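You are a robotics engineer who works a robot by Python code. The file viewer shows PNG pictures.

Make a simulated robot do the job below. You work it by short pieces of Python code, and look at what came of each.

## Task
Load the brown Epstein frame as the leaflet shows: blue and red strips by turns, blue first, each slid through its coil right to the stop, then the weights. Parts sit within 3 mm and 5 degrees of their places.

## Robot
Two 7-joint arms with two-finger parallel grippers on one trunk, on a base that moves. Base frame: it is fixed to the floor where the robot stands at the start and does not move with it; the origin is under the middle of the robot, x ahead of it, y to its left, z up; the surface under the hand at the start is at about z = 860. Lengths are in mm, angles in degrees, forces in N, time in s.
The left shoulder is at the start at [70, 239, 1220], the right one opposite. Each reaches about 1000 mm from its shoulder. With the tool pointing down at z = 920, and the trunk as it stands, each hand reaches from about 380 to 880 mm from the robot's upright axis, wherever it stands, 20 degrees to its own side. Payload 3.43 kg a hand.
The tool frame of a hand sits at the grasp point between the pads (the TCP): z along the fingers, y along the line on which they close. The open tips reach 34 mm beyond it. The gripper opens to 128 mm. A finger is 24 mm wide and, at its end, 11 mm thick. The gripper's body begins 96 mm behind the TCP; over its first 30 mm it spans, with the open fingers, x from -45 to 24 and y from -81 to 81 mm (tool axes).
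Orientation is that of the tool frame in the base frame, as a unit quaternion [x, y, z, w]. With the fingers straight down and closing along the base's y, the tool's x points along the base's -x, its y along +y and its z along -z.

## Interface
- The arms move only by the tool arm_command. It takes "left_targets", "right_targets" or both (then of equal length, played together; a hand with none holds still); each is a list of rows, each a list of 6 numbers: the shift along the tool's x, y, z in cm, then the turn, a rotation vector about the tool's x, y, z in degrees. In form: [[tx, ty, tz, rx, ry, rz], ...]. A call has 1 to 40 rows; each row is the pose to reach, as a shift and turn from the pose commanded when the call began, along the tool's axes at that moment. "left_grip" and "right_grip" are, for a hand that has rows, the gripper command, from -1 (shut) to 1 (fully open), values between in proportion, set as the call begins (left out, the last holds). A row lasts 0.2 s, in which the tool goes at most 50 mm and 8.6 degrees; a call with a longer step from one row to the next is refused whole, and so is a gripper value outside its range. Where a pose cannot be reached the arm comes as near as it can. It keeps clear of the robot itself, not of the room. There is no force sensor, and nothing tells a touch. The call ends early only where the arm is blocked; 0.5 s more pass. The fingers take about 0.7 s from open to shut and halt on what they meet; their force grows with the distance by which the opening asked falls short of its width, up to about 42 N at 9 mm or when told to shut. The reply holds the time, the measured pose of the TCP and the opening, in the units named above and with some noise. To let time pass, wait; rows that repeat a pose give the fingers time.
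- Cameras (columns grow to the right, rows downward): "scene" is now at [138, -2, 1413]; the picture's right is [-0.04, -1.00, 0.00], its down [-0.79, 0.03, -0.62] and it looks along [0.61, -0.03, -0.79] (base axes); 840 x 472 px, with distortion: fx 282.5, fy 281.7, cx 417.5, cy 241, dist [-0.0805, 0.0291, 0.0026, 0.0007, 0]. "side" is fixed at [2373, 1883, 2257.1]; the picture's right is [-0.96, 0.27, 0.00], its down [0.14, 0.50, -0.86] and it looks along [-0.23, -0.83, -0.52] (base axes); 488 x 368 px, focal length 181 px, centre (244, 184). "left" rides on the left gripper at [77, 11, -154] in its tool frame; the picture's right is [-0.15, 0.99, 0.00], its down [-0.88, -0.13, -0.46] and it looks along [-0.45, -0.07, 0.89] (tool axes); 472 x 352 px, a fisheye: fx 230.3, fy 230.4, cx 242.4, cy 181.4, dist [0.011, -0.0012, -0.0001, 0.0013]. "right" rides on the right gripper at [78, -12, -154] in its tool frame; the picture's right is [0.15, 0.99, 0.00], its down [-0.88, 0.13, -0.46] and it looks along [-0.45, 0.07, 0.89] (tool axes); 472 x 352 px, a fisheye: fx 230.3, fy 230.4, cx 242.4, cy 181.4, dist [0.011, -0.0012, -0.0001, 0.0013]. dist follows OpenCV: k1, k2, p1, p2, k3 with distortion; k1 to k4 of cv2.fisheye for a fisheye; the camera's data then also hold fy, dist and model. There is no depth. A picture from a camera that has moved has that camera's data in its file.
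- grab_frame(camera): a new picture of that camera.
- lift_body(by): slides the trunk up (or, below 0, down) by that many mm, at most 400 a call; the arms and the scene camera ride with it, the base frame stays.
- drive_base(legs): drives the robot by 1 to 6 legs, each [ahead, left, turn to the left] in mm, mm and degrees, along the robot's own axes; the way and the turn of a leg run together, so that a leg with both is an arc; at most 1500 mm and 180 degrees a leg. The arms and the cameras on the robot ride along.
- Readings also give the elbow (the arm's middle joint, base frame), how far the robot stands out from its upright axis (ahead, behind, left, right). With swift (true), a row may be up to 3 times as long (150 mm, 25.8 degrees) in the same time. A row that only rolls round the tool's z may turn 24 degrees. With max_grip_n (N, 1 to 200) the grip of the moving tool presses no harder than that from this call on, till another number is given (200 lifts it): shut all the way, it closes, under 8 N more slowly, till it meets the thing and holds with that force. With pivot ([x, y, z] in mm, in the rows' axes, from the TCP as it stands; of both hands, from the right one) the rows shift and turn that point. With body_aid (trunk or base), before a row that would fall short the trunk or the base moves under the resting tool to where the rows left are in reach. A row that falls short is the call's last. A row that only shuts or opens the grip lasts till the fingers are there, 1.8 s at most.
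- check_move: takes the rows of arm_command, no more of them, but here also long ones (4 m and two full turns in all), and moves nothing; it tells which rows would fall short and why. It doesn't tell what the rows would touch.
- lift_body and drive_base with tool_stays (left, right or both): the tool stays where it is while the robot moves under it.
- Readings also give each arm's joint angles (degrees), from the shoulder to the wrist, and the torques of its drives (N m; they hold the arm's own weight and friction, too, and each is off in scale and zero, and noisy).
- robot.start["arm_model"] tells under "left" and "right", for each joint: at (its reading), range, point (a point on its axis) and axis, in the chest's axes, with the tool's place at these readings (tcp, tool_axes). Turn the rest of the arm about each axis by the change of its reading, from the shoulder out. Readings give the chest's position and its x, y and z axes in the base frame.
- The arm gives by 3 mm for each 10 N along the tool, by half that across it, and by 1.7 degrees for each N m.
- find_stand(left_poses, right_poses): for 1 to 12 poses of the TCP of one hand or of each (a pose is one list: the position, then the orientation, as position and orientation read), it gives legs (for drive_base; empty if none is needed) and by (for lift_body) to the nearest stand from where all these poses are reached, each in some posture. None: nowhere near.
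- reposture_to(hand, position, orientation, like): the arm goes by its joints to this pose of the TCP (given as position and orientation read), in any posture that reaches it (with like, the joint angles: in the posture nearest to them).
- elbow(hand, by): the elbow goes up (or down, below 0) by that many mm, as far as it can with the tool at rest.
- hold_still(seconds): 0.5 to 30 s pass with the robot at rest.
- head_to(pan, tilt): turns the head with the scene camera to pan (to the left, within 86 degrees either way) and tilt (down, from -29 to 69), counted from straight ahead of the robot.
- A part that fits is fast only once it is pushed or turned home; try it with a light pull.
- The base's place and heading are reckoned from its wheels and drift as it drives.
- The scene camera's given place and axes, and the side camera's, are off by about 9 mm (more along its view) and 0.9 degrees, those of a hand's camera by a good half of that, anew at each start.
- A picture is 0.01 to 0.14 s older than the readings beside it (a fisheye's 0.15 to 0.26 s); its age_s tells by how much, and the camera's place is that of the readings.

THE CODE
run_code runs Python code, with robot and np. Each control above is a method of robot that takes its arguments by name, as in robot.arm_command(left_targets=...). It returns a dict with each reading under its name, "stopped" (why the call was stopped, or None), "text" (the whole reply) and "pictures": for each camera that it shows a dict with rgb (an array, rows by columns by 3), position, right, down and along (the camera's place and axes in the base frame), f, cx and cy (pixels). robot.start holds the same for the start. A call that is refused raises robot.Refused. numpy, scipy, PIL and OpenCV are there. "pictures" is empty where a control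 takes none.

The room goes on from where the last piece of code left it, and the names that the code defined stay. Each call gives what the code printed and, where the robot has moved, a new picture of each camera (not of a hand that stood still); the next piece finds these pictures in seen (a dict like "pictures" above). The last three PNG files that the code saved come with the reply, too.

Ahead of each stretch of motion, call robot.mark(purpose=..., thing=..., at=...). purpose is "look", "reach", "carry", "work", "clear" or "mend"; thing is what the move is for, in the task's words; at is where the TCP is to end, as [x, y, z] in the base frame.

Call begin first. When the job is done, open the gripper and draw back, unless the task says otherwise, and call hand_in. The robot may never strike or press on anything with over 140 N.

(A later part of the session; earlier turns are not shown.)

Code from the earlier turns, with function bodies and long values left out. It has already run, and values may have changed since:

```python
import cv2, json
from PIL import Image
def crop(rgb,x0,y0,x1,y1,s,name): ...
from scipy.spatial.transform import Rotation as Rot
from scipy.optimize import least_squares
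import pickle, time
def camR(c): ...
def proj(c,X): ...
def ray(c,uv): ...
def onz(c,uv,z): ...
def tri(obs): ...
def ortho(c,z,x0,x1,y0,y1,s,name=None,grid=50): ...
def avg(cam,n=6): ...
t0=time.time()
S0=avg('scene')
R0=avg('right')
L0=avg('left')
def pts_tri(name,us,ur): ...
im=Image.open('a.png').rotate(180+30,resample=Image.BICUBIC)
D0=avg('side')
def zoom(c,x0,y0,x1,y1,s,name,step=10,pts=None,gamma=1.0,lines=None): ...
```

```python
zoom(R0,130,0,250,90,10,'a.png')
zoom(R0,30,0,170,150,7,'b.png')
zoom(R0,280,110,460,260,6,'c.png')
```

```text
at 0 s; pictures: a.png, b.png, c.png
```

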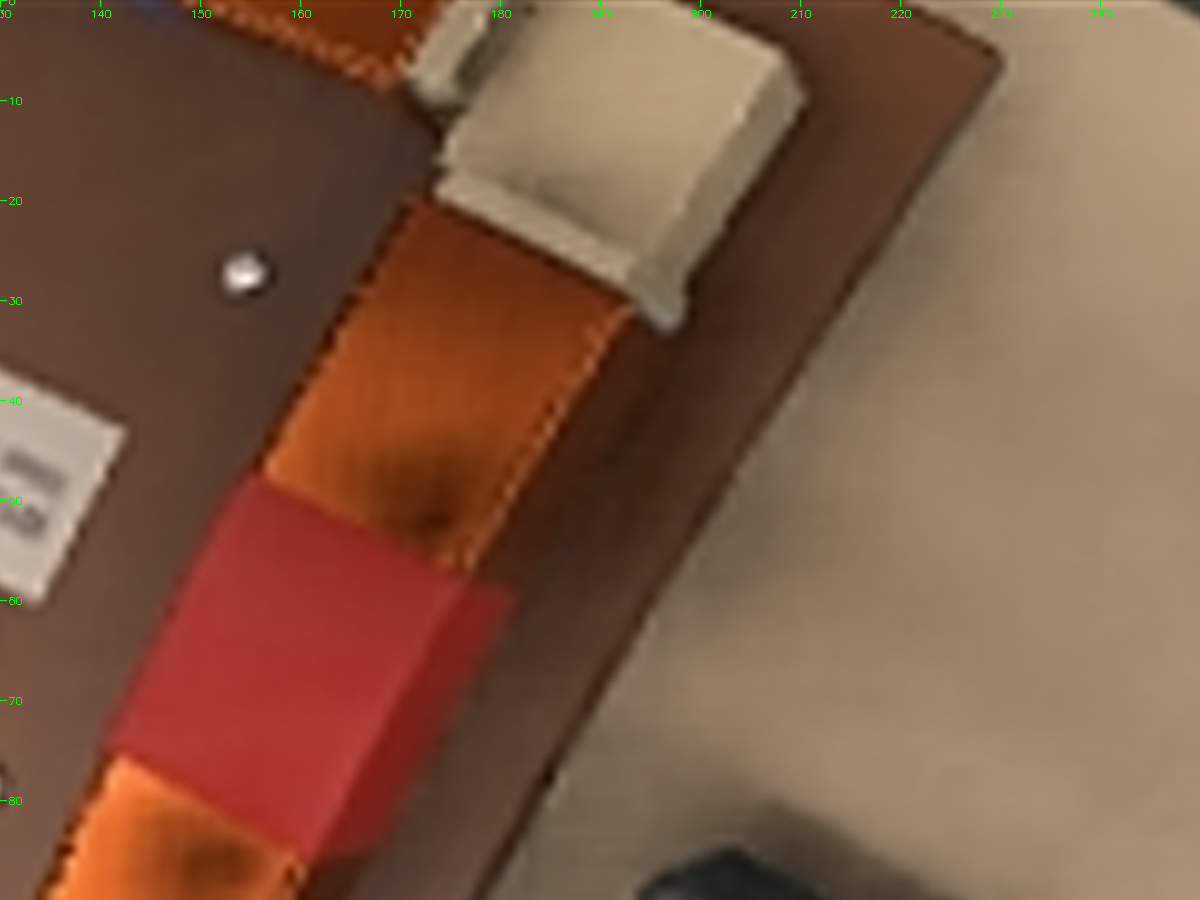

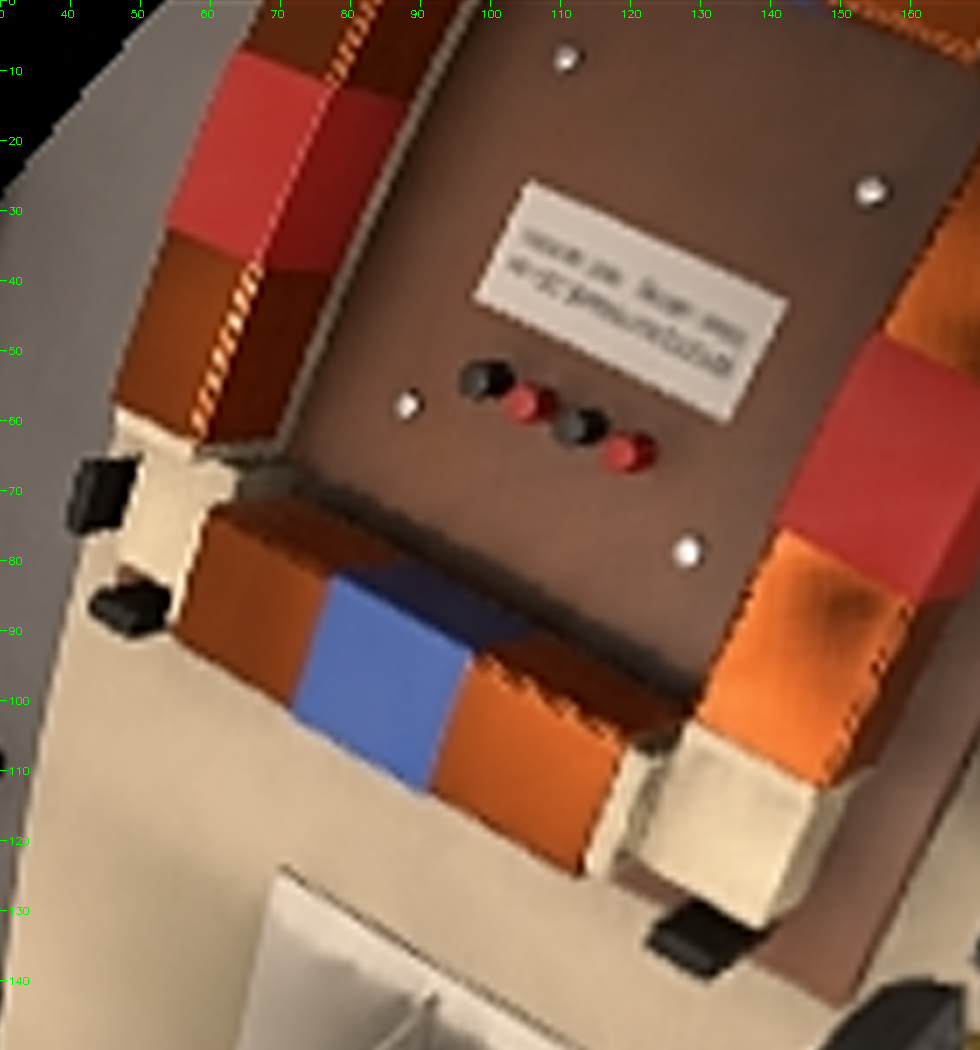

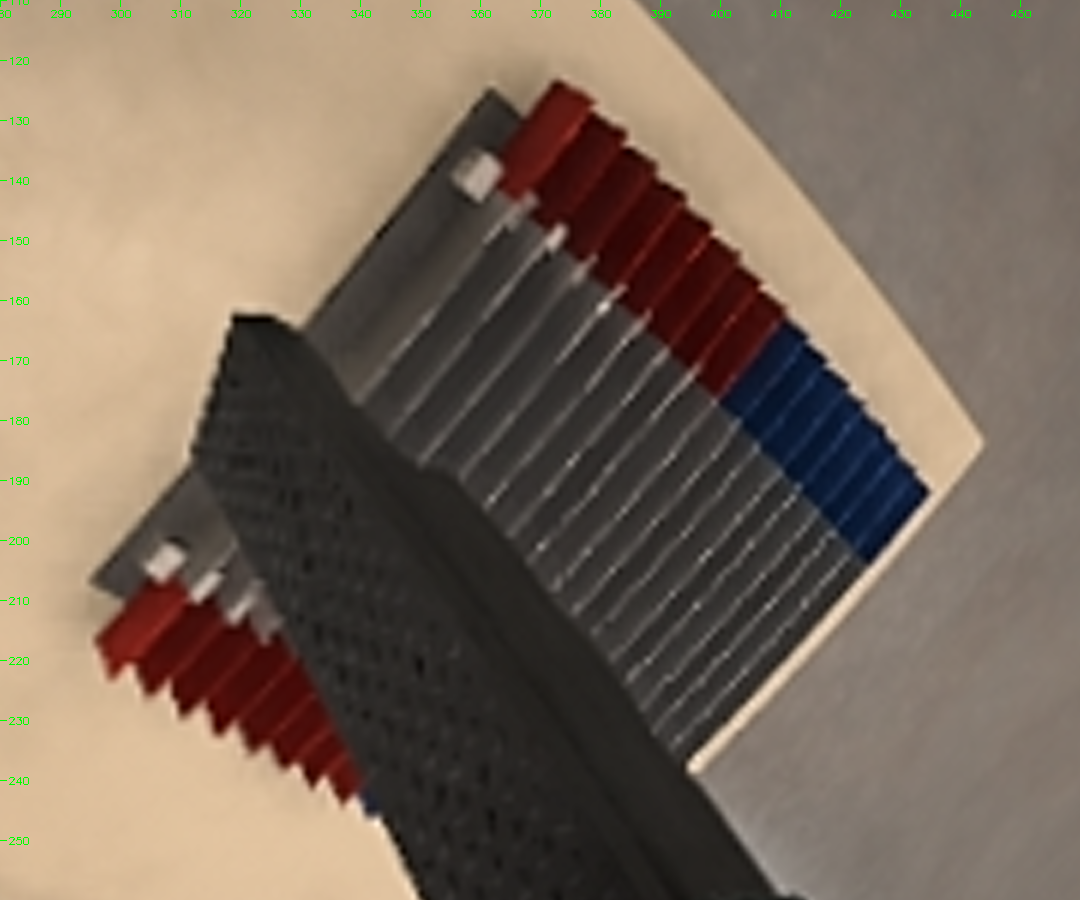

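```python
zoom(S0,300,165,400,285,8,'a.png')
zoom(S0,400,190,530,330,7,'b.png')
zoom(R0,150,75,290,205,8,'c.png')
```

```text
at 0 s; pictures: a.png, b.png, c.png
```

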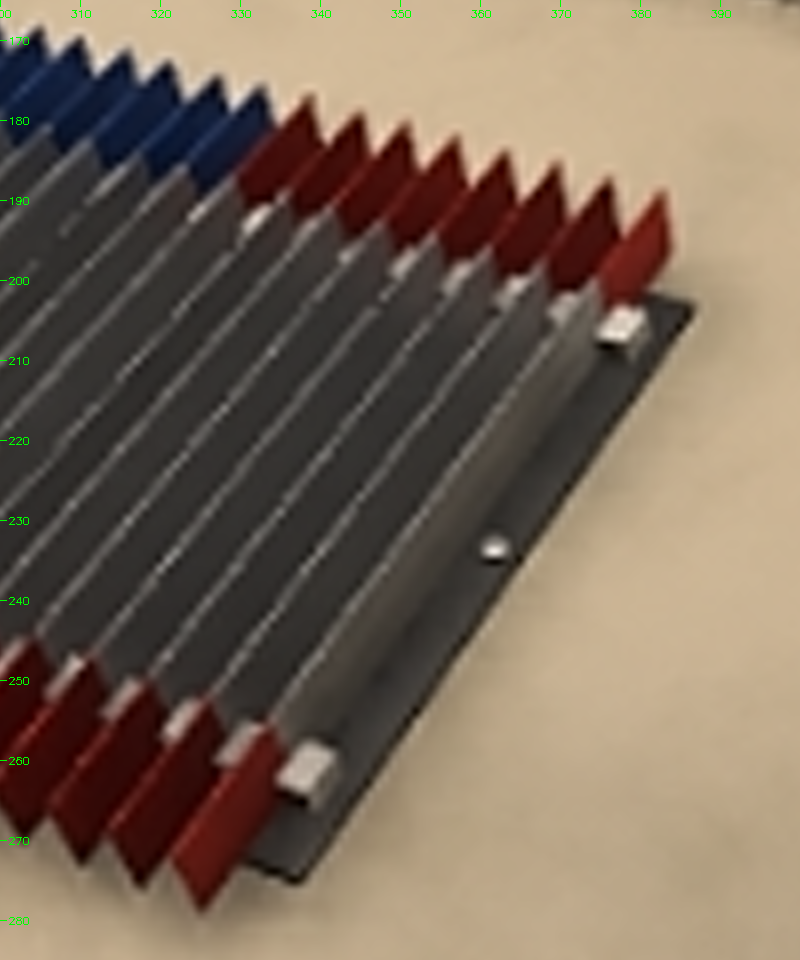

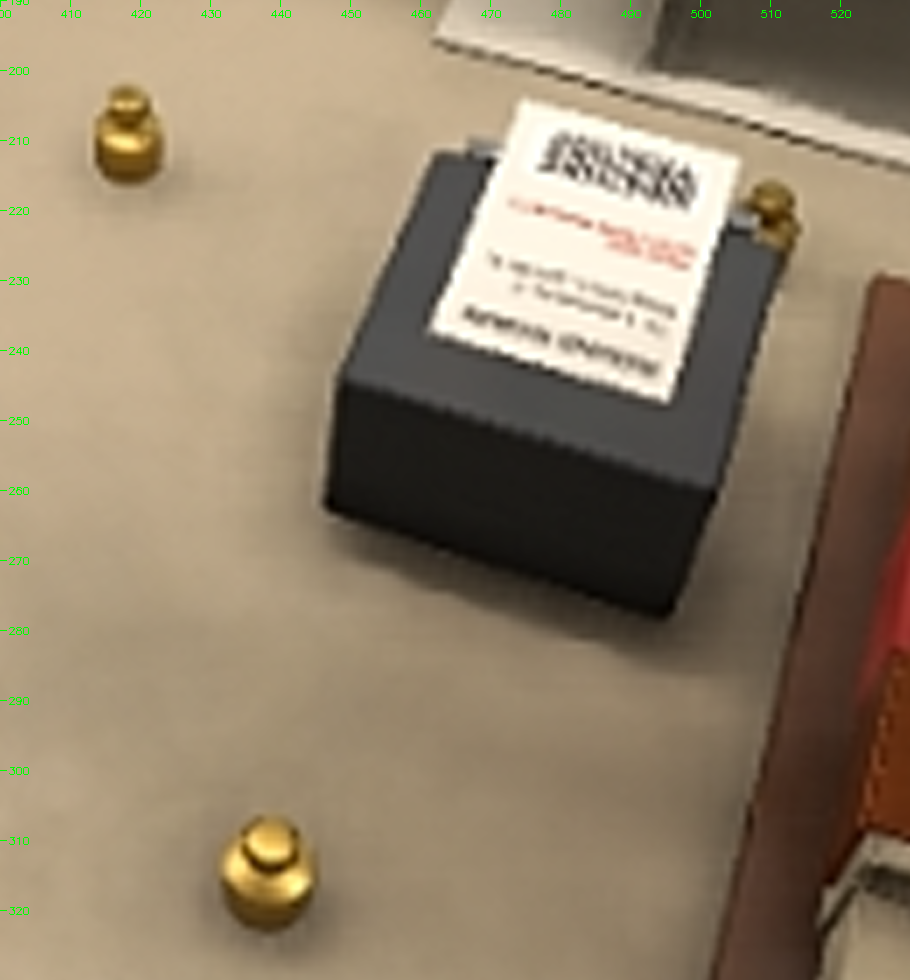

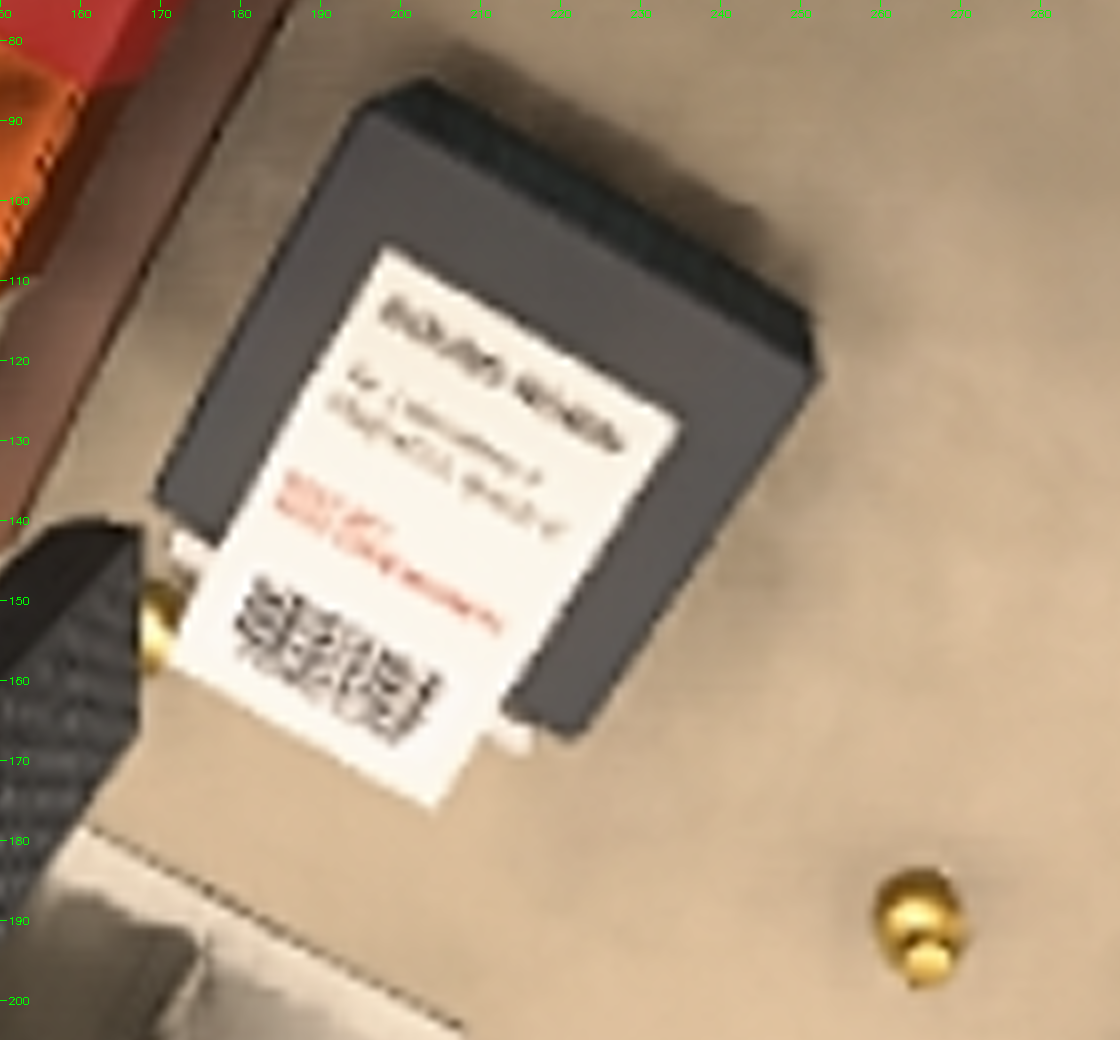

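```python
M={'plNL':((496.0,353.5),(230.0,6.0)),'plFL':((525.0,229.2),(150.5,143.5)),
'scNL':((562.0,321.5),(154.4,27.3)),'scFL':((566.5,274.5),(128.2,78.8)),'scFR':((622.2,291.8),(88.3,57.8)),'scNR':((625.3,343),(110.9,8.3)),
'bkNL':((519.0,339.5),(208.0,5.0)),'bkFL':((538.5,230.5),(139.0,132.3)),
'bb1':((590.7,251.7),(97.3,93.2)),'bb2':((618.7,260),(77.8,82)),'bb3':((591.8,236.3),(90.5,113.3)),'bb4':((618.3,244.5),(71.5,101.3)),
'lb1':((461,237.3),(235,128)),'lb2':((495.5,247.2),(198,105.7)),'lb3':((505.7,212.3),(171,158)),'lb4':((474,204),(204,176)),
'rk1':((337.3,275.3),(361.8,124.3)),'rk2':((386.8,203),(294.8,206.7)),
's0n':((321.3,268.5),(379,127)),'s0f':((382.5,188.3),(298.3,223.5)),'s0nb':((325,279.3),(372.7,123)),
'tab':((198.5,250),(444,183.7)),'lf2':((616.7,238),(70.3,123.5)),'w2k':((418,204.5),(266,195)),'w1':((438.3,315.5),(277.5,53)),
'pl1':((568.3,291.2),(134,60.3)),'pl2':((566.7,306.3),(142.5,43)),
'pb1':((446.5,262.5),(251,113.5)),'pb2':((495.5,278),(203,84.5)),'pt1':((448.5,243.5),(252.3,121.5)),'pt2':((502.3,259.5),(196,88.5)),'pt3':((462,211.7),(221.5,167.7)),'pt4':((512,226),(169,137))}
def adj(c,d):
    # d: shift (cam axes) and rotvec deg (cam axes)
    R=camR(c); R2=R@Rot.from_rotvec(np.radians(d[3:6])).as_matrix()
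    o=dict(c); o['position']=c['position']+R@d[:3]; o['right'],o['down'],o['along']=R2.T; return o
names=list(M)
X0=np.array([tri([(S0,M[n][0]),(R0,M[n][1])])[0] for n in names])
us=np.array([M[n][0] for n in names]); ur=np.array([M[n][1] for n in names])
I={n:i for i,n in enumerate(names)}
same=[['scNL','scFL','scFR','scNR'],['plNL','plFL','pl1','pl2'],['bkNL','bkFL'],['bb1','bb2','bb3','bb4'],['rk1','rk2'],['s0n','s0f'],['tab','pb1','pb2'],['pt1','pt2','pt3','pt4']]
def res(p):
    ds,dr=p[:6],p[6:12]; X=p[12:].reshape(-1,3)
    r=[((proj(adj(S0,ds),X)-us)/0.5).ravel(),((proj(adj(R0,dr),X)-ur)/0.5).ravel(),ds/[5,5,8,.55,.55,.55],dr/[3,3,4,.3,.3,.3]]
    for g in same:
        z=X[[I[n] for n in g],2]; r.append((z-z.mean())/0.3)
    r.append([(np.linalg.norm(X[I['s0n']]-X[I['s0f']])-280)/2])
    return np.concatenate(r)
sol=least_squares(res,np.r_[np.zeros(12),X0.ravel()],loss='soft_l1')
print(sol.x[:12].round(2),sol.cost)
X=sol.x[12:].reshape(-1,3)
d=X[I['plFL']]-X[I['plNL']]; yaw=np.arctan2(d[1],d[0]); print(np.degrees(yaw))
d=X[I['s0f']]-X[I['s0n']]; print(np.degrees(np.arctan2(d[1],d[0])),np.linalg.norm(d))
Rt=Rot.from_euler('z',yaw).as_matrix()
for n in names: print(n,X[I[n]].round(1),(X[I[n]]@Rt).round(1))
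dS=sol.x[:6]; dR=sol.x[6:12]
print((onz(adj(R0,dR),(37,240),X[I['tab'],2]+12)@Rt).round())
```

```text
[-4.220e+00 -1.146e+01  6.450e+00  1.140e+00 -7.900e-01  1.000e-02
 -8.400e-01 -2.500e+00 -8.500e-01  1.000e-02  3.000e-02  1.000e-02] 20.58852538655964
-24.450257995727465
-24.81002483147604 280.60022486602116
plNL [ 306.4 -142.2  892.8] [337.8  -2.7 892.8]
plFL [ 602.  -276.6  892.9] [662.5  -2.7 892.9]
scNL [ 358.7 -282.7  895.9] [ 443.5 -108.9  895.9]
scFL [ 464.8 -330.9  895.9] [ 560.1 -108.9  895.9]
scFR [ 416.8 -436.7  895.9] [ 560.2 -225.   895.9]
scNR [ 310.5 -389.4  895.9] [ 443.8 -225.9  895.9]
bkNL [ 318.  -177.8  926.5] [363.1 -30.2 926.5]
bkFL [ 568.2 -289.2  926.5] [636.9 -28.1 926.5]
bb1 [ 489.7 -375.1  944. ] [ 601.1 -138.8  944. ]
bb2 [ 466.2 -426.4  944. ] [ 600.8 -195.2  944. ]
bb3 [ 531.  -394.9  944. ] [ 646.9 -139.7  944. ]
bb4 [ 506.3 -445.7  944. ] [ 645.4 -196.1  944. ]
lb1 [530.9 -99.5 955.8] [524.5 129.2 955.8]
lb2 [ 499.7 -166.9  957.8] [524.   54.9 957.8]
lb3 [ 603.5 -212.2  953.7] [637.2  56.6 953.7]
lb4 [ 631.  -144.8  955.9] [634.4 129.4 955.9]
rk1 [488.3 170.9 889.8] [373.8 357.7 889.8]
rk2 [714.3  68.8 889.8] [621.8 358.3 889.8]
s0n [482.5 195.4 924.1] [358.3 377.6 924.1]
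s0f [737.2  77.7 924. ] [638.9 375.9 924. ]
s0nb [478.5 196.7 891.1] [354.2 377.1 891.1]
tab [579.3 534.2 888.5] [306.2 726.  888.5]
lf2 [ 573.2 -509.4  882.3] [ 732.6 -226.5  882.3]
w2k [675.9 -13.5 917.6] [620.9 267.4 917.6]
w1 [385.4 -42.  892.2] [368.3 121.3 892.2]
pl1 [ 425.9 -321.6  892.8] [ 520.9 -116.5  892.8]
pl2 [ 391.  -305.6  892.9] [ 482.4 -116.3  892.9]
pb1 [513.4 -71.9 888.6] [497.1 147.  888.6]
pb2 [ 467.9 -173.8  888.6] [497.9  35.4 888.6]
pt1 [516.  -71.6 953.5] [499.4 148.4 953.5]
pt2 [ 471.1 -174.6  953.5] [501.1  36.  953.5]
pt3 [ 610.  -113.7  953.5] [602.3 149.  953.5]
pt4 [ 562.1 -217.1  953.5] [601.6  35.  953.5]
[1257. -303.  901.]
at 0 s; pictures: none, as the robot has not moved
```

```python
def res(p):
    ds,dr=p[:6],p[6:12]; X=p[12:].reshape(-1,3)
    r=[((proj(adj(S0,ds),X)-us)/0.5).ravel(),((proj(adj(R0,dr),X)-ur)/0.5).ravel(),ds/[5,5,8,.55,.55,.55],dr/[3,3,4,.3,.3,.3]]
    for g in same:
        z=X[[I[n] for n in g],2]; r.append((z-z.mean())/0.3)
    r.append([(X[I['tab'],2]-860)/2])
    return np.concatenate(r)
sol=least_squares(res,np.r_[np.zeros(12),X0.ravel()],loss='soft_l1')
print(sol.x[:12].round(2),sol.cost)
X=sol.x[12:].reshape(-1,3)
d=X[I['plFL']]-X[I['plNL']]; yaw=np.arctan2(d[1],d[0]); print(np.degrees(yaw))
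d=X[I['s0f']]-X[I['s0n']]; print(np.degrees(np.arctan2(d[1],d[0])),np.linalg.norm(d))
Rt=Rot.from_euler('z',yaw).as_matrix()
for n in names: print(n,X[I[n]].round(1),(X[I[n]]@Rt).round(1))
dS=sol.x[:6]; dR=sol.x[6:12]
print((onz(adj(R0,dR),(37,240),X[I['tab'],2]+12)@Rt).round())
def rotcam(c,Rm,t=np.zeros(3)):
    o=dict(c)
    o['position']=(c['position']-t)@Rm
    for k in ('right','down','along'): o[k]=c[k]@Rm
    return o
ortho(rotcam(adj(S0,dS),Rt),860,250,1400,-450,800,0.9,'a.png')
ortho(rotcam(adj(R0,dR),Rt),860,250,1400,-450,800,0.9,'b.png')
ortho(rotcam(D0,Rt),860,-1200,1700,-1200,1400,0.4,'c.png',grid=200)
```

```text
[-8.88 -2.74 -4.32  1.08 -0.8   0.01 -1.69 -1.2   1.44 -0.04  0.02  0.  ] 19.41766506678146
-24.446656943574727
-24.630695431506314 299.352798544885
plNL [ 301.7 -145.4  864.8] [334.8  -7.5 864.8]
plFL [ 614.6 -287.6  864.9] [678.6  -7.5 864.9]
scNL [ 357.1 -294.   868.2] [ 446.7 -119.9  868.2]
scFL [ 469.3 -345.   868.2] [ 570.1 -119.9  868.2]
scFR [ 418.5 -457.   868.2] [ 570.2 -242.9  868.2]
scNR [ 306.  -407.   868.2] [ 447.  -243.8  868.2]
bkNL [ 314.  -183.   900.6] [361.6 -36.6 900.6]
bkFL [ 578.8 -300.9  900.6] [651.4 -34.4 900.6]
bb1 [ 495.7 -391.7  919.2] [ 613.4 -151.5  919.2]
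bb2 [ 470.8 -446.   919.2] [ 613.2 -211.2  919.2]
bb3 [ 539.4 -412.7  919.2] [ 661.8 -152.5  919.2]
bb4 [ 513.3 -466.4  919.2] [ 660.3 -212.2  919.2]
lb1 [ 539.3 -100.1  931.6] [532.4 132.1 931.6]
lb2 [ 506.2 -171.3  933.8] [531.8  53.5 933.8]
lb3 [ 616.2 -219.5  929.1] [651.8  55.3 929.1]
lb4 [ 645.5 -148.1  931.4] [648.9 132.3 931.4]
rk1 [494.3 186.3 861.4] [372.9 374.2 861.4]
rk2 [733.7  78.2 861.4] [635.5 374.8 861.4]
s0n [487.2 212.7 896.4] [355.5 395.3 896.4]
s0f [759.3  88.  896.4] [654.8 394.3 896.4]
s0nb [483.9 213.5 863. ] [352.1 394.6 863. ]
tab [590.6 571.  860.1] [301.3 764.2 860.1]
lf2 [ 584.2 -534.2  853.5] [ 752.9 -244.5  853.5]
w2k [693.1  -9.  890.7] [634.7 278.7 890.7]
w1 [385.4 -39.2 864.2] [367.  123.8 864.2]
pl1 [ 428.2 -335.3  864.9] [ 528.6 -128.   864.9]
pl2 [ 391.3 -318.3  864.9] [ 487.9 -127.8  864.9]
pb1 [520.9 -70.9 860.1] [503.5 151.1 860.1]
pb2 [ 472.7 -178.8  860.1] [504.3  32.8 860.1]
pt1 [523.5 -70.5 929.2] [505.7 152.4 929.2]
pt2 [ 476.  -179.6  929.2] [507.6  33.5 929.2]
pt3 [ 623.  -115.   929.2] [614.7 153.1 929.2]
pt4 [ 572.4 -224.6  929.2] [614.   32.4 929.2]
[1311. -327.  872.]
at 0 s; pictures: a.png, b.png, c.png
```

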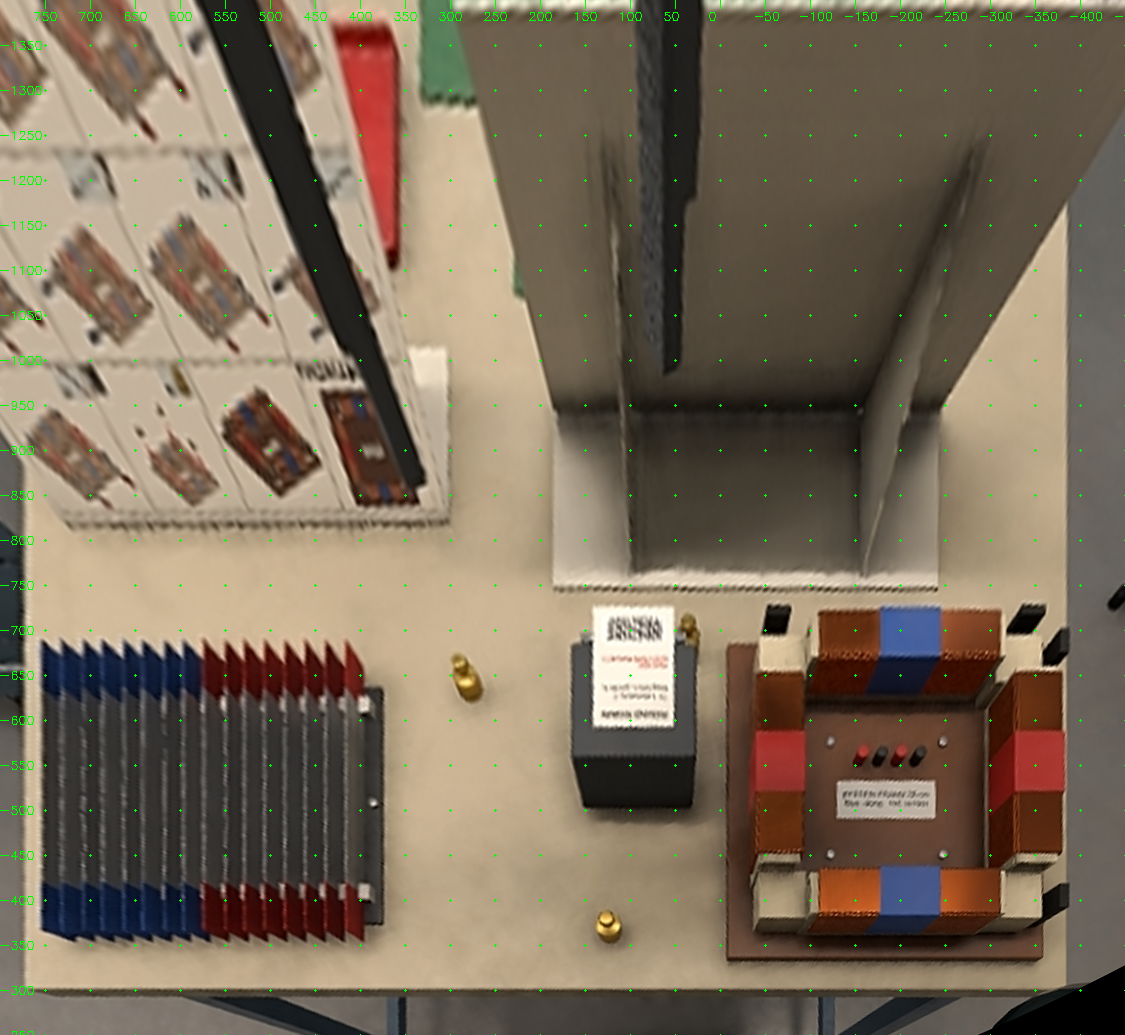

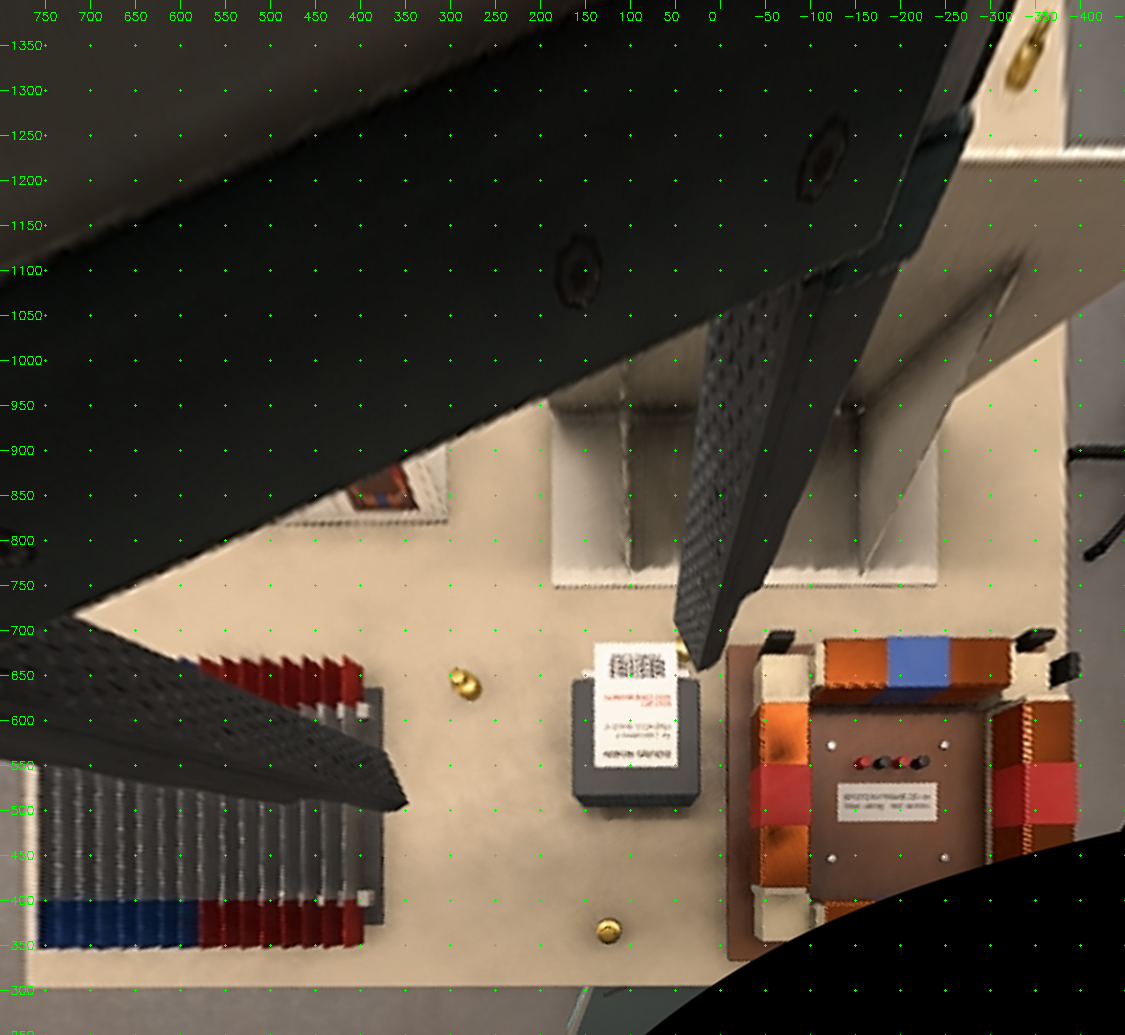

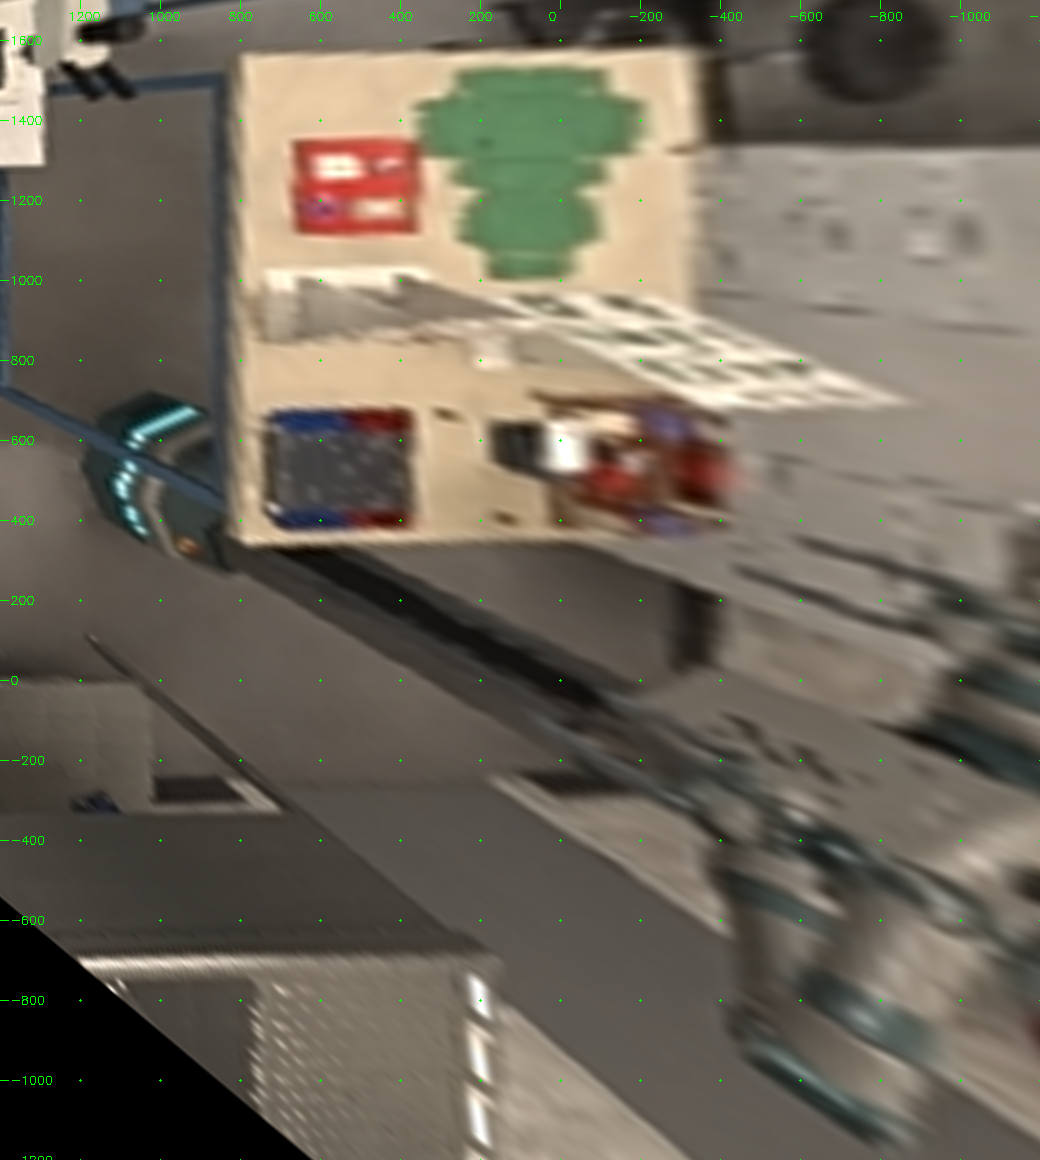

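```python
AM=robot.start['arm_model']
def hat(w): return np.array([[0,-w[2],w[1]],[w[2],0,-w[0]],[-w[1],w[0],0]])
class Arm:
    def __init__(s,h):
        m=AM[h]; s.at=np.array(m['at']); s.rng=np.array(m['range']); s.P=np.array(m['point']); s.A=np.array(m['axis']); s.A/=np.linalg.norm(s.A,axis=1)[:,None]
        s.tcp=np.array(m['tcp']); R=np.array(m['tool_axes']).T; u,_,vt=np.linalg.svd(R); s.R=u@vt
        s.K=[hat(a) for a in s.A]; s.K2=[k@k for k in s.K]
    def fk(s,q):
        R=np.eye(3); t=np.zeros(3); pts=[];ax=[]
        for i in range(7):
            pts.append(R@s.P[i]+t); ax.append(R@s.A[i])
            th=np.radians(q[i]-s.at[i]); Ri=np.eye(3)+np.sin(th)*s.K[i]+(1-np.cos(th))*s.K2[i]
            t=t+R@(s.P[i]-Ri@s.P[i]); R=R@Ri
        return R@s.tcp+t,R@s.R,np.array(pts),np.array(ax)
    def ik(s,p,R,q0,iters=60,null=0.3):
        q=np.array(q0,float); mid=s.rng.mean(1); half=(s.rng[:,1]-s.rng[:,0])/2
        for it in range(iters):
            pp,RR,pts,ax=s.fk(q)
            e=np.r_[p-pp,200*Rot.from_matrix(R@RR.T).as_rotvec()]
            J=np.r_[np.cross(ax,pp-pts).T,200*ax.T]
            Ji=J.T@np.linalg.inv(J@J.T+100*np.eye(6))
            dq=Ji@e
            if it<iters-8:
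                z=(q-mid)/half; dq+=null*(np.eye(7)-Ji@J)@(-z**5)
            dq*=min(1,0.3/(np.abs(dq).max()+1e-9))
            q=np.clip(q+np.degrees(dq),s.rng[:,0],s.rng[:,1])
        pp,RR,pts,ax=s.fk(q)
        err=np.linalg.norm(np.r_[p-pp,200*Rot.from_matrix(R@RR.T).as_rotvec()])
        return q,err,np.minimum(q-s.rng[:,0],s.rng[:,1]-q).min(),pts
ARM={h:Arm(h) for h in('left','right')}
for h in ARM:
    a=ARM[h]
    for q4 in (2,20,40,90,130,144):
        q=a.at.copy(); q[3]=q4; _,_,pts,_=a.fk(q); print(h,q4,np.linalg.norm(pts[5]-pts[1]).round(),end='; ')
    print()
def Rz(a): return Rot.from_euler('z',a,degrees=True).as_matrix()
def Rx(a): return Rot.from_euler('x',a,degrees=True).as_matrix()
def Ry(a): return Rot.from_euler('y',a,degrees=True).as_matrix()
RDOWN=np.diag([-1.,1,-1])
def down(yaw): return Rz(yaw)@RDOWN   # yaw = direction of tool -x
def evalstand(st,verbose=False,lean_red=0):
    bx,by,hd,dz=st; Rb=Rz(hd); o=np.array([bx,by,1220+dz])+Rb@[6,0,0]
    out=[]
    seqR=[((290,300,1045),down(0)),((382,230,935),down(-90)),((382,-20,935),down(-90)),((632,230,935),down(-90)),((632,-20,935),down(-90)),((290,300,1045),down(0)),
          ((100,-57,935),down(0)),((350,-57,935),down(0)),((100,-307,935),down(0)),((350,-307,935),down(0))]
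    RH=Rx(-90)@RDOWN
    seqL=[((480,395,905),down(0)),((480,730,905),down(0)),((480,560,1000),Rx(-45)@RDOWN),((400,325,1015),RH)]
    for h,seq in(('right',seqR),('left',seqL)):
        q=ARM[h].at.copy()
        for p,R in seq:
            q,err,m,pts=ARM[h].ik(Rb.T@(np.array(p)-o),Rb.T@R,q,40)
            out.append(m-err)
            if verbose: print(h,p,q.round(),round(err,1),round(m),'elbow',(Rb@pts[3]+o).round(),'tcp rel',(Rb.T@(np.array(p)-o)).round())
    return np.array(out)
t0=time.time()
print(evalstand((-50,350,-30,0),True).round(),time.time()-t0)
```

```text
left 2 766.0; left 20 765.0; left 40 742.0; left 90 591.0; left 130 391.0; left 144 311.0; 
right 2 766.0; right 20 765.0; right 40 742.0; right 90 591.0; right 130 391.0; right 144 311.0; 
right (290, 300, 1045) [109.  -6. -94. 120. -76.  75. -87.] 0.0 17 elbow [ 275.  -28. 1360.] tcp rel [ 313.  127. -175.]
right (382, 230, 935) [  94.    0. -102.  108.  -90.   77.  -13.] 0.0 23 elbow [ 277.  -83. 1246.] tcp rel [ 428.  112. -285.]
right (382, -20, 935) [  92.   29. -101.  108.  -91.   80.  -42.] 0.0 35 elbow [ 138. -247. 1230.] tcp rel [ 553. -104. -285.]
right (632, 230, 935) [ 86. -23. -95.  33. -89.  86. -62.] 24.3 0 elbow [ 320.   86. 1195.] tcp rel [ 645.  237. -285.]
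right (632, -20, 935) [ 87.  -6. -95.  33. -88.  85. -81.] 0.0 17 elbow [ 295.  -40. 1197.] tcp rel [ 770.   21. -285.]
right (290, 300, 1045) [109.  -6. -94. 120. -76.  75. -87.] 0.0 17 elbow [ 275.  -29. 1360.] tcp rel [ 313.  127. -175.]
right (100, -57, 935) [  86.   64.  -98.  144. -101.   86. -123.] 52.4 0 elbow [-110. -324. 1201.] tcp rel [ 327. -277. -285.]
right (350, -57, 935) [  92.   36. -101.  112.  -92.   81. -134.] 0.0 32 elbow [  96. -273. 1226.] tcp rel [ 544. -152. -285.]
right (100, -307, 935) [  81.   82.  -88.  116.  -94.   85. -172.] 10.1 0 elbow [-236. -304. 1206.] tcp rel [ 452. -494. -285.]
right (350, -307, 935) [  89.   48.  -96.   83.  -90.   83. -172.] 8.9 0 elbow [  14. -306. 1211.] tcp rel [ 669. -369. -285.]
left (480, 395, 905) [-56. 135.  26. 132. -96.  47. -74.] 0.0 10 elbow [ 515.  637. 1375.] tcp rel [ 430.  304. -315.]
left (480, 730, 905) [  13.  118.  -58.  126.  -89.   41. -132.] 0.0 18 elbow [ 307.  872. 1394.] tcp rel [ 263.  594. -315.]
left (480, 560, 1000) [  91.  112. -100.  127.  -58.   54. -150.] 0.0 17 elbow [ 222.  940. 1213.] tcp rel [ 348.  447. -220.]
left (400, 325, 1015) [ 150.  128. -147.  143.  -63.   27. -154.] 170.5 0 elbow [218. 873. 992.] tcp rel [ 396.  203. -205.]
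[  17.   23.   35.  -24.   17.   17.  -52.   32.  -10.   -9.   10.   18.
   17. -170.] 0.17316937446594238
at 0 s; pictures: none, as the robot has not moved
```

```python
def lanes_eval(st,fb=0,fr=0,verbose=False):
    bx,by,hd,dz=st; Rb=Rz(hd); o=np.array([bx,by,1220+dz])+Rb@[6,0,0]
    out=[]
    seq=[((382,225,938),down(-90+fb)),((382,-20,938),down(-90+fb)),((632,225,938),down(-90+fb)),((632,-20,938),down(-90+fb)),
          ((97,-57,938),down(fr)),((350,-57,938),down(fr)),((97,-307,938),down(fr)),((350,-307,938),down(fr))]
    q=np.array([90,20,-95,100,-90,80,-40.])
    for p,R in seq:
        q,err,m,pts=ARM['right'].ik(Rb.T@(np.array(p)-o),Rb.T@R,q,25)
        out.append(min(m,q[3]-25)-err)
        if verbose: print('R',p,q.round(),round(err,1),round(m),'elbow',(Rb@pts[3]+o).round(),'tcp rel',(Rb.T@(np.array(p)-o)).round())
    q=ARM['left'].at.copy()
    for p,R in [((480,395,905),down(0)),((480,730,905),down(0))]:
        q,err,m,pts=ARM['left'].ik(Rb.T@(np.array(p)-o),Rb.T@R,q,25)
        out.append(min(m,q[3]-25)-err)
        if verbose: print('L',p,q.round(),round(err,1),round(m),'elbow',(Rb@pts[3]+o).round(),'tcp rel',(Rb.T@(np.array(p)-o)).round())
    return np.array(out)
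from multiprocessing import Pool
import os; print(os.cpu_count())
t0=time.time(); rs=[]
for bx in (-150,-100,-50,0):
  for by in (150,250,350,450):
    for hd in (0,-15,-30):
      for dz in (0,120,220):
        e=lanes_eval((bx,by,hd,dz)); rs.append((e.min(),(bx,by,hd,dz),e.round()))
rs.sort(key=lambda r:-r[0])
for r in rs[:12]: print(r)
print(time.time()-t0)
```

```text
2
(np.float64(-56.140860816035854), (-50, 350, -30, 0), array([ 24.,  35., -16.,   8., -56.,  32., -10.,  -9.,  10.,  18.]))
(np.float64(-61.6367992628718), (0, 350, -30, 120), array([ 26.,  32.,   7.,  25., -44.,  28., -15.,  -5., -62.,  18.]))
(np.float64(-71.96153680344722), (-100, 250, -15, 120), array([ 25.,  35., -44.,  14., -72.,  30.,  15.,  15., -64.,   9.]))
(np.float64(-72.36642565639275), (-50, 450, -30, 0), array([ 33.,  34.,   9., -15.,   4.,  22., -68., -72.,   1.,  11.]))
(np.float64(-76.10958292544629), (-100, 350, -15, 0), array([ 33.,  33.,  17.,  18., -76.,  29.,  -9.,  -3., -24.,  26.]))
(np.float64(-77.56104465238666), (0, 450, -30, 0), array([ 23.,  34.,  18.,  22.,  -3.,  25., -78., -63.,  -1.,   3.]))
(np.float64(-85.39638148881428), (-50, 350, -30, 120), array([ 24.,  39., -85., -16.,  -1.,  37.,  -7., -14., -46.,  25.]))
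(np.float64(-88.31023721066528), (-100, 450, -30, 0), array([ 33.,  34., -86., -45.,  10.,  19., -62., -88.,   2.,  19.]))
(np.float64(-101.30652456647319), (-150, 250, -15, 120), array([  24.,   39., -101.,  -30.,  -18.,   39.,   20.,   12.,  -81.,
          1.]))
(np.float64(-102.40160230251178), (0, 350, -30, 0), array([  26.,   27.,    8.,   28., -102.,   23.,  -22.,   -2.,    4.,
         11.]))
(np.float64(-104.12260525240148), (0, 250, -30, 120), array([  13.,   29.,  -73.,   20., -104.,   24.,   13.,   16.,  -26.,
         29.]))
(np.float64(-114.32044031945455), (-100, 150, -15, 120), array([  13.,   36., -114.,   11.,  -73.,   30.,    3.,   31.,  -23.,
          2.]))
7.835204601287842
at 0 s; pictures: none, as the robot has not moved
```

```python
t0=time.time(); rs=[]
for bx in (-150,-100,-50,0):
  for by in (350,400,450,500,550):
    for hd in (0,-10,-20,-30):
      for dz in (0,80):
        e=lanes_eval((bx,by,hd,dz),0,-180); rs.append((round(e.min()),(bx,by,hd,dz),e.round()))
rs.sort(key=lambda r:-r[0])
for r in rs[:12]: print(r)
print(time.time()-t0)
lanes_eval(rs[0][1],0,-180,True)
```

```text
(-3, (0, 450, -30, 0), array([23., 34., 18., 22., -3., 31., 31., 30., -1.,  3.]))
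(-15, (-50, 400, -30, 0), array([ 30.,  35.,   4.,  -1., -15.,  32.,  31.,  31.,   6.,  14.]))
(-15, (-50, 450, -30, 0), array([ 33.,  34.,   9., -15.,   4.,  32.,  31.,  30.,   1.,  11.]))
(-20, (-50, 400, -30, 80), array([ 30.,  37.,   2., -17.,   2.,  34.,  39.,  36., -20.,  18.]))
(-23, (-100, 400, -20, 0), array([ 35.,  33.,   8., -10., -15.,  31.,  32.,  29., -23.,  26.]))
(-36, (0, 400, -30, 80), array([ 27.,  33.,  13.,  24., -26.,  30.,  35.,  35., -36.,  11.]))
(-42, (0, 500, -30, 0), array([ 24.,  33.,  22.,  13.,   7.,  31.,  31.,  30., -42.,   1.]))
(-49, (-150, 400, -20, 0), array([ 35.,  34., -34., -49.,   4.,  32.,  31.,  30., -34.,  23.]))
(-49, (-50, 350, -30, 80), array([ 24.,  37., -49.,  -0., -26.,  35.,  30.,  36.,  -5.,  22.]))
(-53, (-100, 350, -20, 80), array([ 33.,  37., -22.,  -9., -25.,  34.,  30.,  35., -53.,  22.]))
(-54, (-100, 350, -20, 0), array([ 33.,  34.,   3.,   4., -54.,  32.,  27.,  30.,   2.,  29.]))
(-55, (0, 400, -30, 0), array([ 24.,  30.,  13.,  29., -55.,  27.,  31.,  30.,   5.,   6.]))
10.071689367294312
R (382, 225, 938) [  94.   16. -102.  121.  -93.   79.  -16.] 0.0 23 elbow [ 259.  -83. 1241.] tcp rel [ 437.   -4. -282.]
R (382, -20, 938) [  92.   43. -100.  110.  -92.   81.  -53.] 0.0 34 elbow [  97. -195. 1225.] tcp rel [ 560. -216. -282.]
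R (632, 225, 938) [ 90.  -5. -98.  62. -86.  83. -54.] 0.0 18 elbow [ 344.   53. 1215.] tcp rel [ 654.  121. -282.]
R (632, -20, 938) [ 89.   9. -97.  47. -86.  84. -81.] 0.0 31 elbow [ 296.  -37. 1208.] tcp rel [ 776.  -91. -282.]
R (97, -57, 938) [ 83.  85. -93. 144. -99.  85.  30.] 3.2 0 elbow [-209. -197. 1210.] tcp rel [ 332. -391. -282.]
R (350, -57, 938) [ 89.  50. -96. 112. -93.  84.  33.] 0.0 31 elbow [  51. -210. 1211.] tcp rel [ 551. -264. -282.]
R (97, -307, 938) [ 80.  86. -87. 102. -92.  84. -14.] 0.0 31 elbow [-219. -193. 1211.] tcp rel [ 457. -607. -282.]
R (350, -307, 938) [ 87.  53. -92.  73. -91.  85. -10.] 0.0 30 elbow [  26. -216. 1203.] tcp rel [ 676. -481. -282.]
L (480, 395, 905) [-65. 147.  41. 132. -96.  51. -58.] 0.7 0 elbow [ 589.  633. 1356.] tcp rel [ 437.  192. -315.]
L (480, 730, 905) [   1.  115.  -41.  141. -106.   46. -102.] 0.0 3 elbow [ 399.  954. 1381.] tcp rel [ 270.  482. -315.]
at 0 s; pictures: none, as the robot has not moved
```

```python
def full_eval(st,gx=520,ho=(400,310,1020,-30),verbose=False):
    bx,by,hd,dz=st; Rb=Rz(hd); o=np.array([bx,by,1220+dz])+Rb@[6,0,0]
    out=[]
    tail=np.array(ho[:3],float); psi=ho[3]; a=Rz(psi)@[1,0,0]; wv=Rz(psi)@[0,1,0]
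    hp=tail+a*12+[0,0,28]
    seq=[(hp,down(psi)),((382,225,938),down(-90)),((382,-20,938),down(-90)),((632,225,938),down(-90)),((632,-20,938),down(-90)),
          ((97,-57,938),down(-180)),((350,-57,938),down(-180)),((97,-307,938),down(-180)),((350,-307,938),down(-180)),(hp,down(psi-180))]
    q=np.array([90,20,-95,100,-90,80,-40.])
    for p,R in seq:
        q,err,m,pts=ARM['right'].ik(Rb.T@(np.array(p)-o),Rb.T@R,q,22)
        out.append(min(m,q[3]-25)-err)
        if verbose: print('R',np.round(p),q.round(),round(err,1),round(m),'elbow',(Rb@pts[3]+o).round(),'tcp rel',(Rb.T@(np.array(p)-o)).round())
    q=np.array([90,40,-95,110,-90,80,-90.])
    lp=tail+a*(gx-355)+wv*28
    for p,R in [((gx,730,908),down(0)),((gx,560,908),down(0)),((gx,395,908),down(0)),((lp+[gx,395,1000])/2,Rz(psi/2)@Rx(-45)@RDOWN),(lp,Rz(psi)@Rx(-90)@RDOWN)]:
        q,err,m,pts=ARM['left'].ik(Rb.T@(np.array(p)-o),Rb.T@R,q,22)
        out.append(min(m,q[3]-25)-err)
        if verbose: print('L',np.round(p),q.round(),round(err,1),round(m),'elbow',(Rb@pts[3]+o).round(),'tcp rel',(Rb.T@(np.array(p)-o)).round())
    return np.array(out)
t0=time.time(); rs=[]
for bx in (-60,-30,0):
  for by in (420,460,500,540):
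    for hd in (0,-10,-20,-30):
      for dz in (0,60):
        e=full_eval((bx,by,hd,dz)); rs.append((round(e.min()),(bx,by,hd,dz),e.round()))
rs.sort(key=lambda r:-r[0])
for r in rs[:12]: print(r)
print(time.time()-t0)
full_eval(rs[0][1],verbose=True)
```

```text
(11, (-30, 540, -20, 0), array([27., 22., 32., 32., 13., 11., 29., 33., 27., 27., 17., 24., 35.,
       41., 11.]))
(10, (0, 540, -20, 0), array([21., 16., 32., 33., 27., 10., 29., 35., 28., 21., 12., 19., 35.,
       35., 13.]))
(9, (0, 500, -30, 60), array([29., 25., 37., 21.,  9.,  9., 33., 39., 33., 29., 10., 12., 26.,
       25., 10.]))
(8, (0, 540, -10, 0), array([13.,  9., 29., 32., 31.,  8., 30., 36., 27., 13., 18., 27., 33.,
       44.,  9.]))
(7, (0, 500, -30, 0), array([30., 24., 34., 22., 13.,  7., 31., 31., 30., 30.,  7.,  9., 23.,
       23., 16.]))
(6, (0, 540, -20, 60), array([20., 18., 36., 35., 24., 12., 34., 44., 31., 20., 15., 22., 36.,
       37.,  6.]))
(5, (-30, 500, -20, 0), array([27., 21., 32., 32., 21.,  5., 29., 34., 28., 27., 17., 21., 34.,
       37., 12.]))
(5, (-30, 500, -20, 60), array([26., 23., 36., 33., 18.,  7., 33., 44., 33., 26., 20., 24., 36.,
       39.,  5.]))
(5, (-30, 540, -10, 0), array([19., 14., 31., 32., 31.,  9., 29., 39., 26., 19., 24., 32., 33.,
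       44.,  5.]))
(5, (0, 500, -20, 60), array([21., 18., 33., 35., 31.,  5., 32., 46., 33., 21., 15., 19., 34.,
       33.,  7.]))
(4, (-60, 500, -20, 0), array([32., 27., 33., 29.,  4.,  7., 30., 33., 29., 30., 23., 26., 34.,
       42.,  9.]))
(3, (-60, 460, -20, 60), array([33., 28., 37., 25.,  9.,  4., 33., 43., 33., 30., 26., 27., 36.,
       41.,  3.]))
8.294044494628906
R [ 410.  304. 1048.] [105.  27. -98. 117. -79.  83. -81.] 0.0 27 elbow [ 260.    3. 1318.] tcp rel [ 489.  -71. -172.]
R [382 225 938] [  93.   38. -103.  122.  -93.   80.  -26.] 0.0 22 elbow [ 208.  -58. 1235.] tcp rel [ 489. -155. -282.]
R [382 -20 938] [ 90.  60. -98. 104. -92.  83. -66.] 0.0 32 elbow [  64. -127. 1217.] tcp rel [ 573. -385. -282.]
R [632 225 938] [ 90.  14. -98.  65. -87.  83. -59.] 0.0 32 elbow [ 330.   79. 1215.] tcp rel [ 724.  -70. -282.]
R [632 -20 938] [ 88.  21. -95.  38. -86.  85. -93.] 0.0 30 elbow [ 299.   32. 1203.] tcp rel [ 808. -300. -282.]
R [ 97 -57 938] [ 80. 101. -90. 133. -96.  81.  12.] 0.0 11 elbow [-235.  -96. 1228.] tcp rel [ 318. -518. -282.]
R [350 -57 938] [ 84.  65. -90. 104. -93.  86.  19.] 0.0 29 elbow [  22. -135. 1200.] tcp rel [ 555. -431. -282.]
R [  97 -307  938] [ 74.  93. -82.  84. -88.  82. -29.] 0.0 33 elbow [-180. -119. 1221.] tcp rel [ 403. -752. -282.]
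R [ 350 -307  938] [ 83.  59. -86.  52. -92.  87. -27.] 0.0 28 elbow [  65. -125. 1194.] tcp rel [ 641. -666. -282.]
R [ 410.  304. 1048.] [101.  27. -94. 117. -80.  87. 100.] 0.0 27 elbow [ 263.   -0. 1298.] tcp rel [ 489.  -71. -172.]
L [520 730 908] [  82.   70.  -94.  127.  -99.   82. -103.] 0.0 17 elbow [ 416. 1048. 1195.] tcp rel [ 446.  367. -312.]
L [520 560 908] [ 85.  46. -97. 120. -98.  83. -85.] 0.0 24 elbow [ 518.  895. 1192.] tcp rel [ 504.  207. -312.]
L [520 395 908] [  88.   23. -100.  103.  -94.   80.  -80.] 0.0 35 elbow [ 548.  727. 1204.] tcp rel [ 560.   52. -312.]
L [ 538.  323. 1010.] [  77.   35.  -79.  103.  -84.   53. -112.] 0.0 41 elbow [ 535.  818. 1147.] tcp rel [ 602.   -9. -210.]
L [ 557.  252. 1020.] [  45.   11.  -33.   73.  -64.   72. -161.] 0.0 11 elbow [444. 692. 945.] tcp rel [ 644.  -70. -200.]
at 0 s; pictures: none, as the robot has not moved
```

```python
YAW=np.degrees(yaw); Rt=Rz(YAW)
def w2b(p): return Rt@np.asarray(p,float)
def b2w(p): return Rt.T@np.asarray(p,float)
last=robot.start
def leg_to(xw,yw,hw,rd):
    x,y,h=rd['robot x, y, heading']
    D=Rz(-h)@(w2b([xw,yw,0])-[x,y,0]); th=hw+YAW-h
    k=1 if abs(th)<1e-6 else np.radians(th)/2/np.sin(np.radians(th)/2)
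    v=Rz(-th/2)@D*k
    return [round(v[0],1),round(v[1],1),round(th,2)]
leg=leg_to(-25,530,-20,last); print(leg)
robot.mark(purpose='reach',thing='rack of strips and Epstein frame',at=w2b([429,271,1192]).round().tolist())
last=robot.drive_base(legs=[leg])
print(last['text'])
x,y,h=last['robot x, y, heading']; print(b2w([x,y,0]),h-YAW)
```

```text
[np.float64(-1.9), np.float64(544.3), np.float64(-44.55)]
clock: 3.5
left_position: [804.8, 523.6, 1210.2]
left_orientation: [0.365, 0.931, 0.002, 0.0]
left_finger_gap: 128.5
left_joint angles: [-17.0, 116.0, 37.5, 117.2, -59.6, 93.8, -139.4]
left_joint torques: [16.87, 12.64, 6.57, -5.54, -0.05, 0.17, -0.03]
left_elbow: [734.7, 856.6, 1409.1]
right_position: [519.4, 93.0, 1192.4]
right_orientation: [0.364, 0.931, 0.0, -0.001]
right_finger_gap: 127.8
right_joint angles: [98.2, 25.0, -66.4, 107.4, -73.7, 113.1, -92.7]
right_joint torques: [23.75, -3.78, 7.41, -1.56, -0.09, -0.01, 0.06]
right_elbow: [275.6, -95.9, 1290.7]
trunk travel left (down, up): [-700.0, 240.0]
robot x, y, heading: [205.1, 511.9, -43.0]
stands out: [571.0, 299.0, 702.0, 470.0]
chest position: [206.4, 507.3, 1219.8]
chest axes: [[0.7334, -0.6798, -0.0034], [0.6798, 0.7334, -0.0002], [0.0026, -0.0022, 1.0]]
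head pan, tilt: [-2.6, 51.8]
[-25.1355434  550.88639887   0.        ] -18.553343056425273
at 3 s; pictures: scene, right, left, side
```

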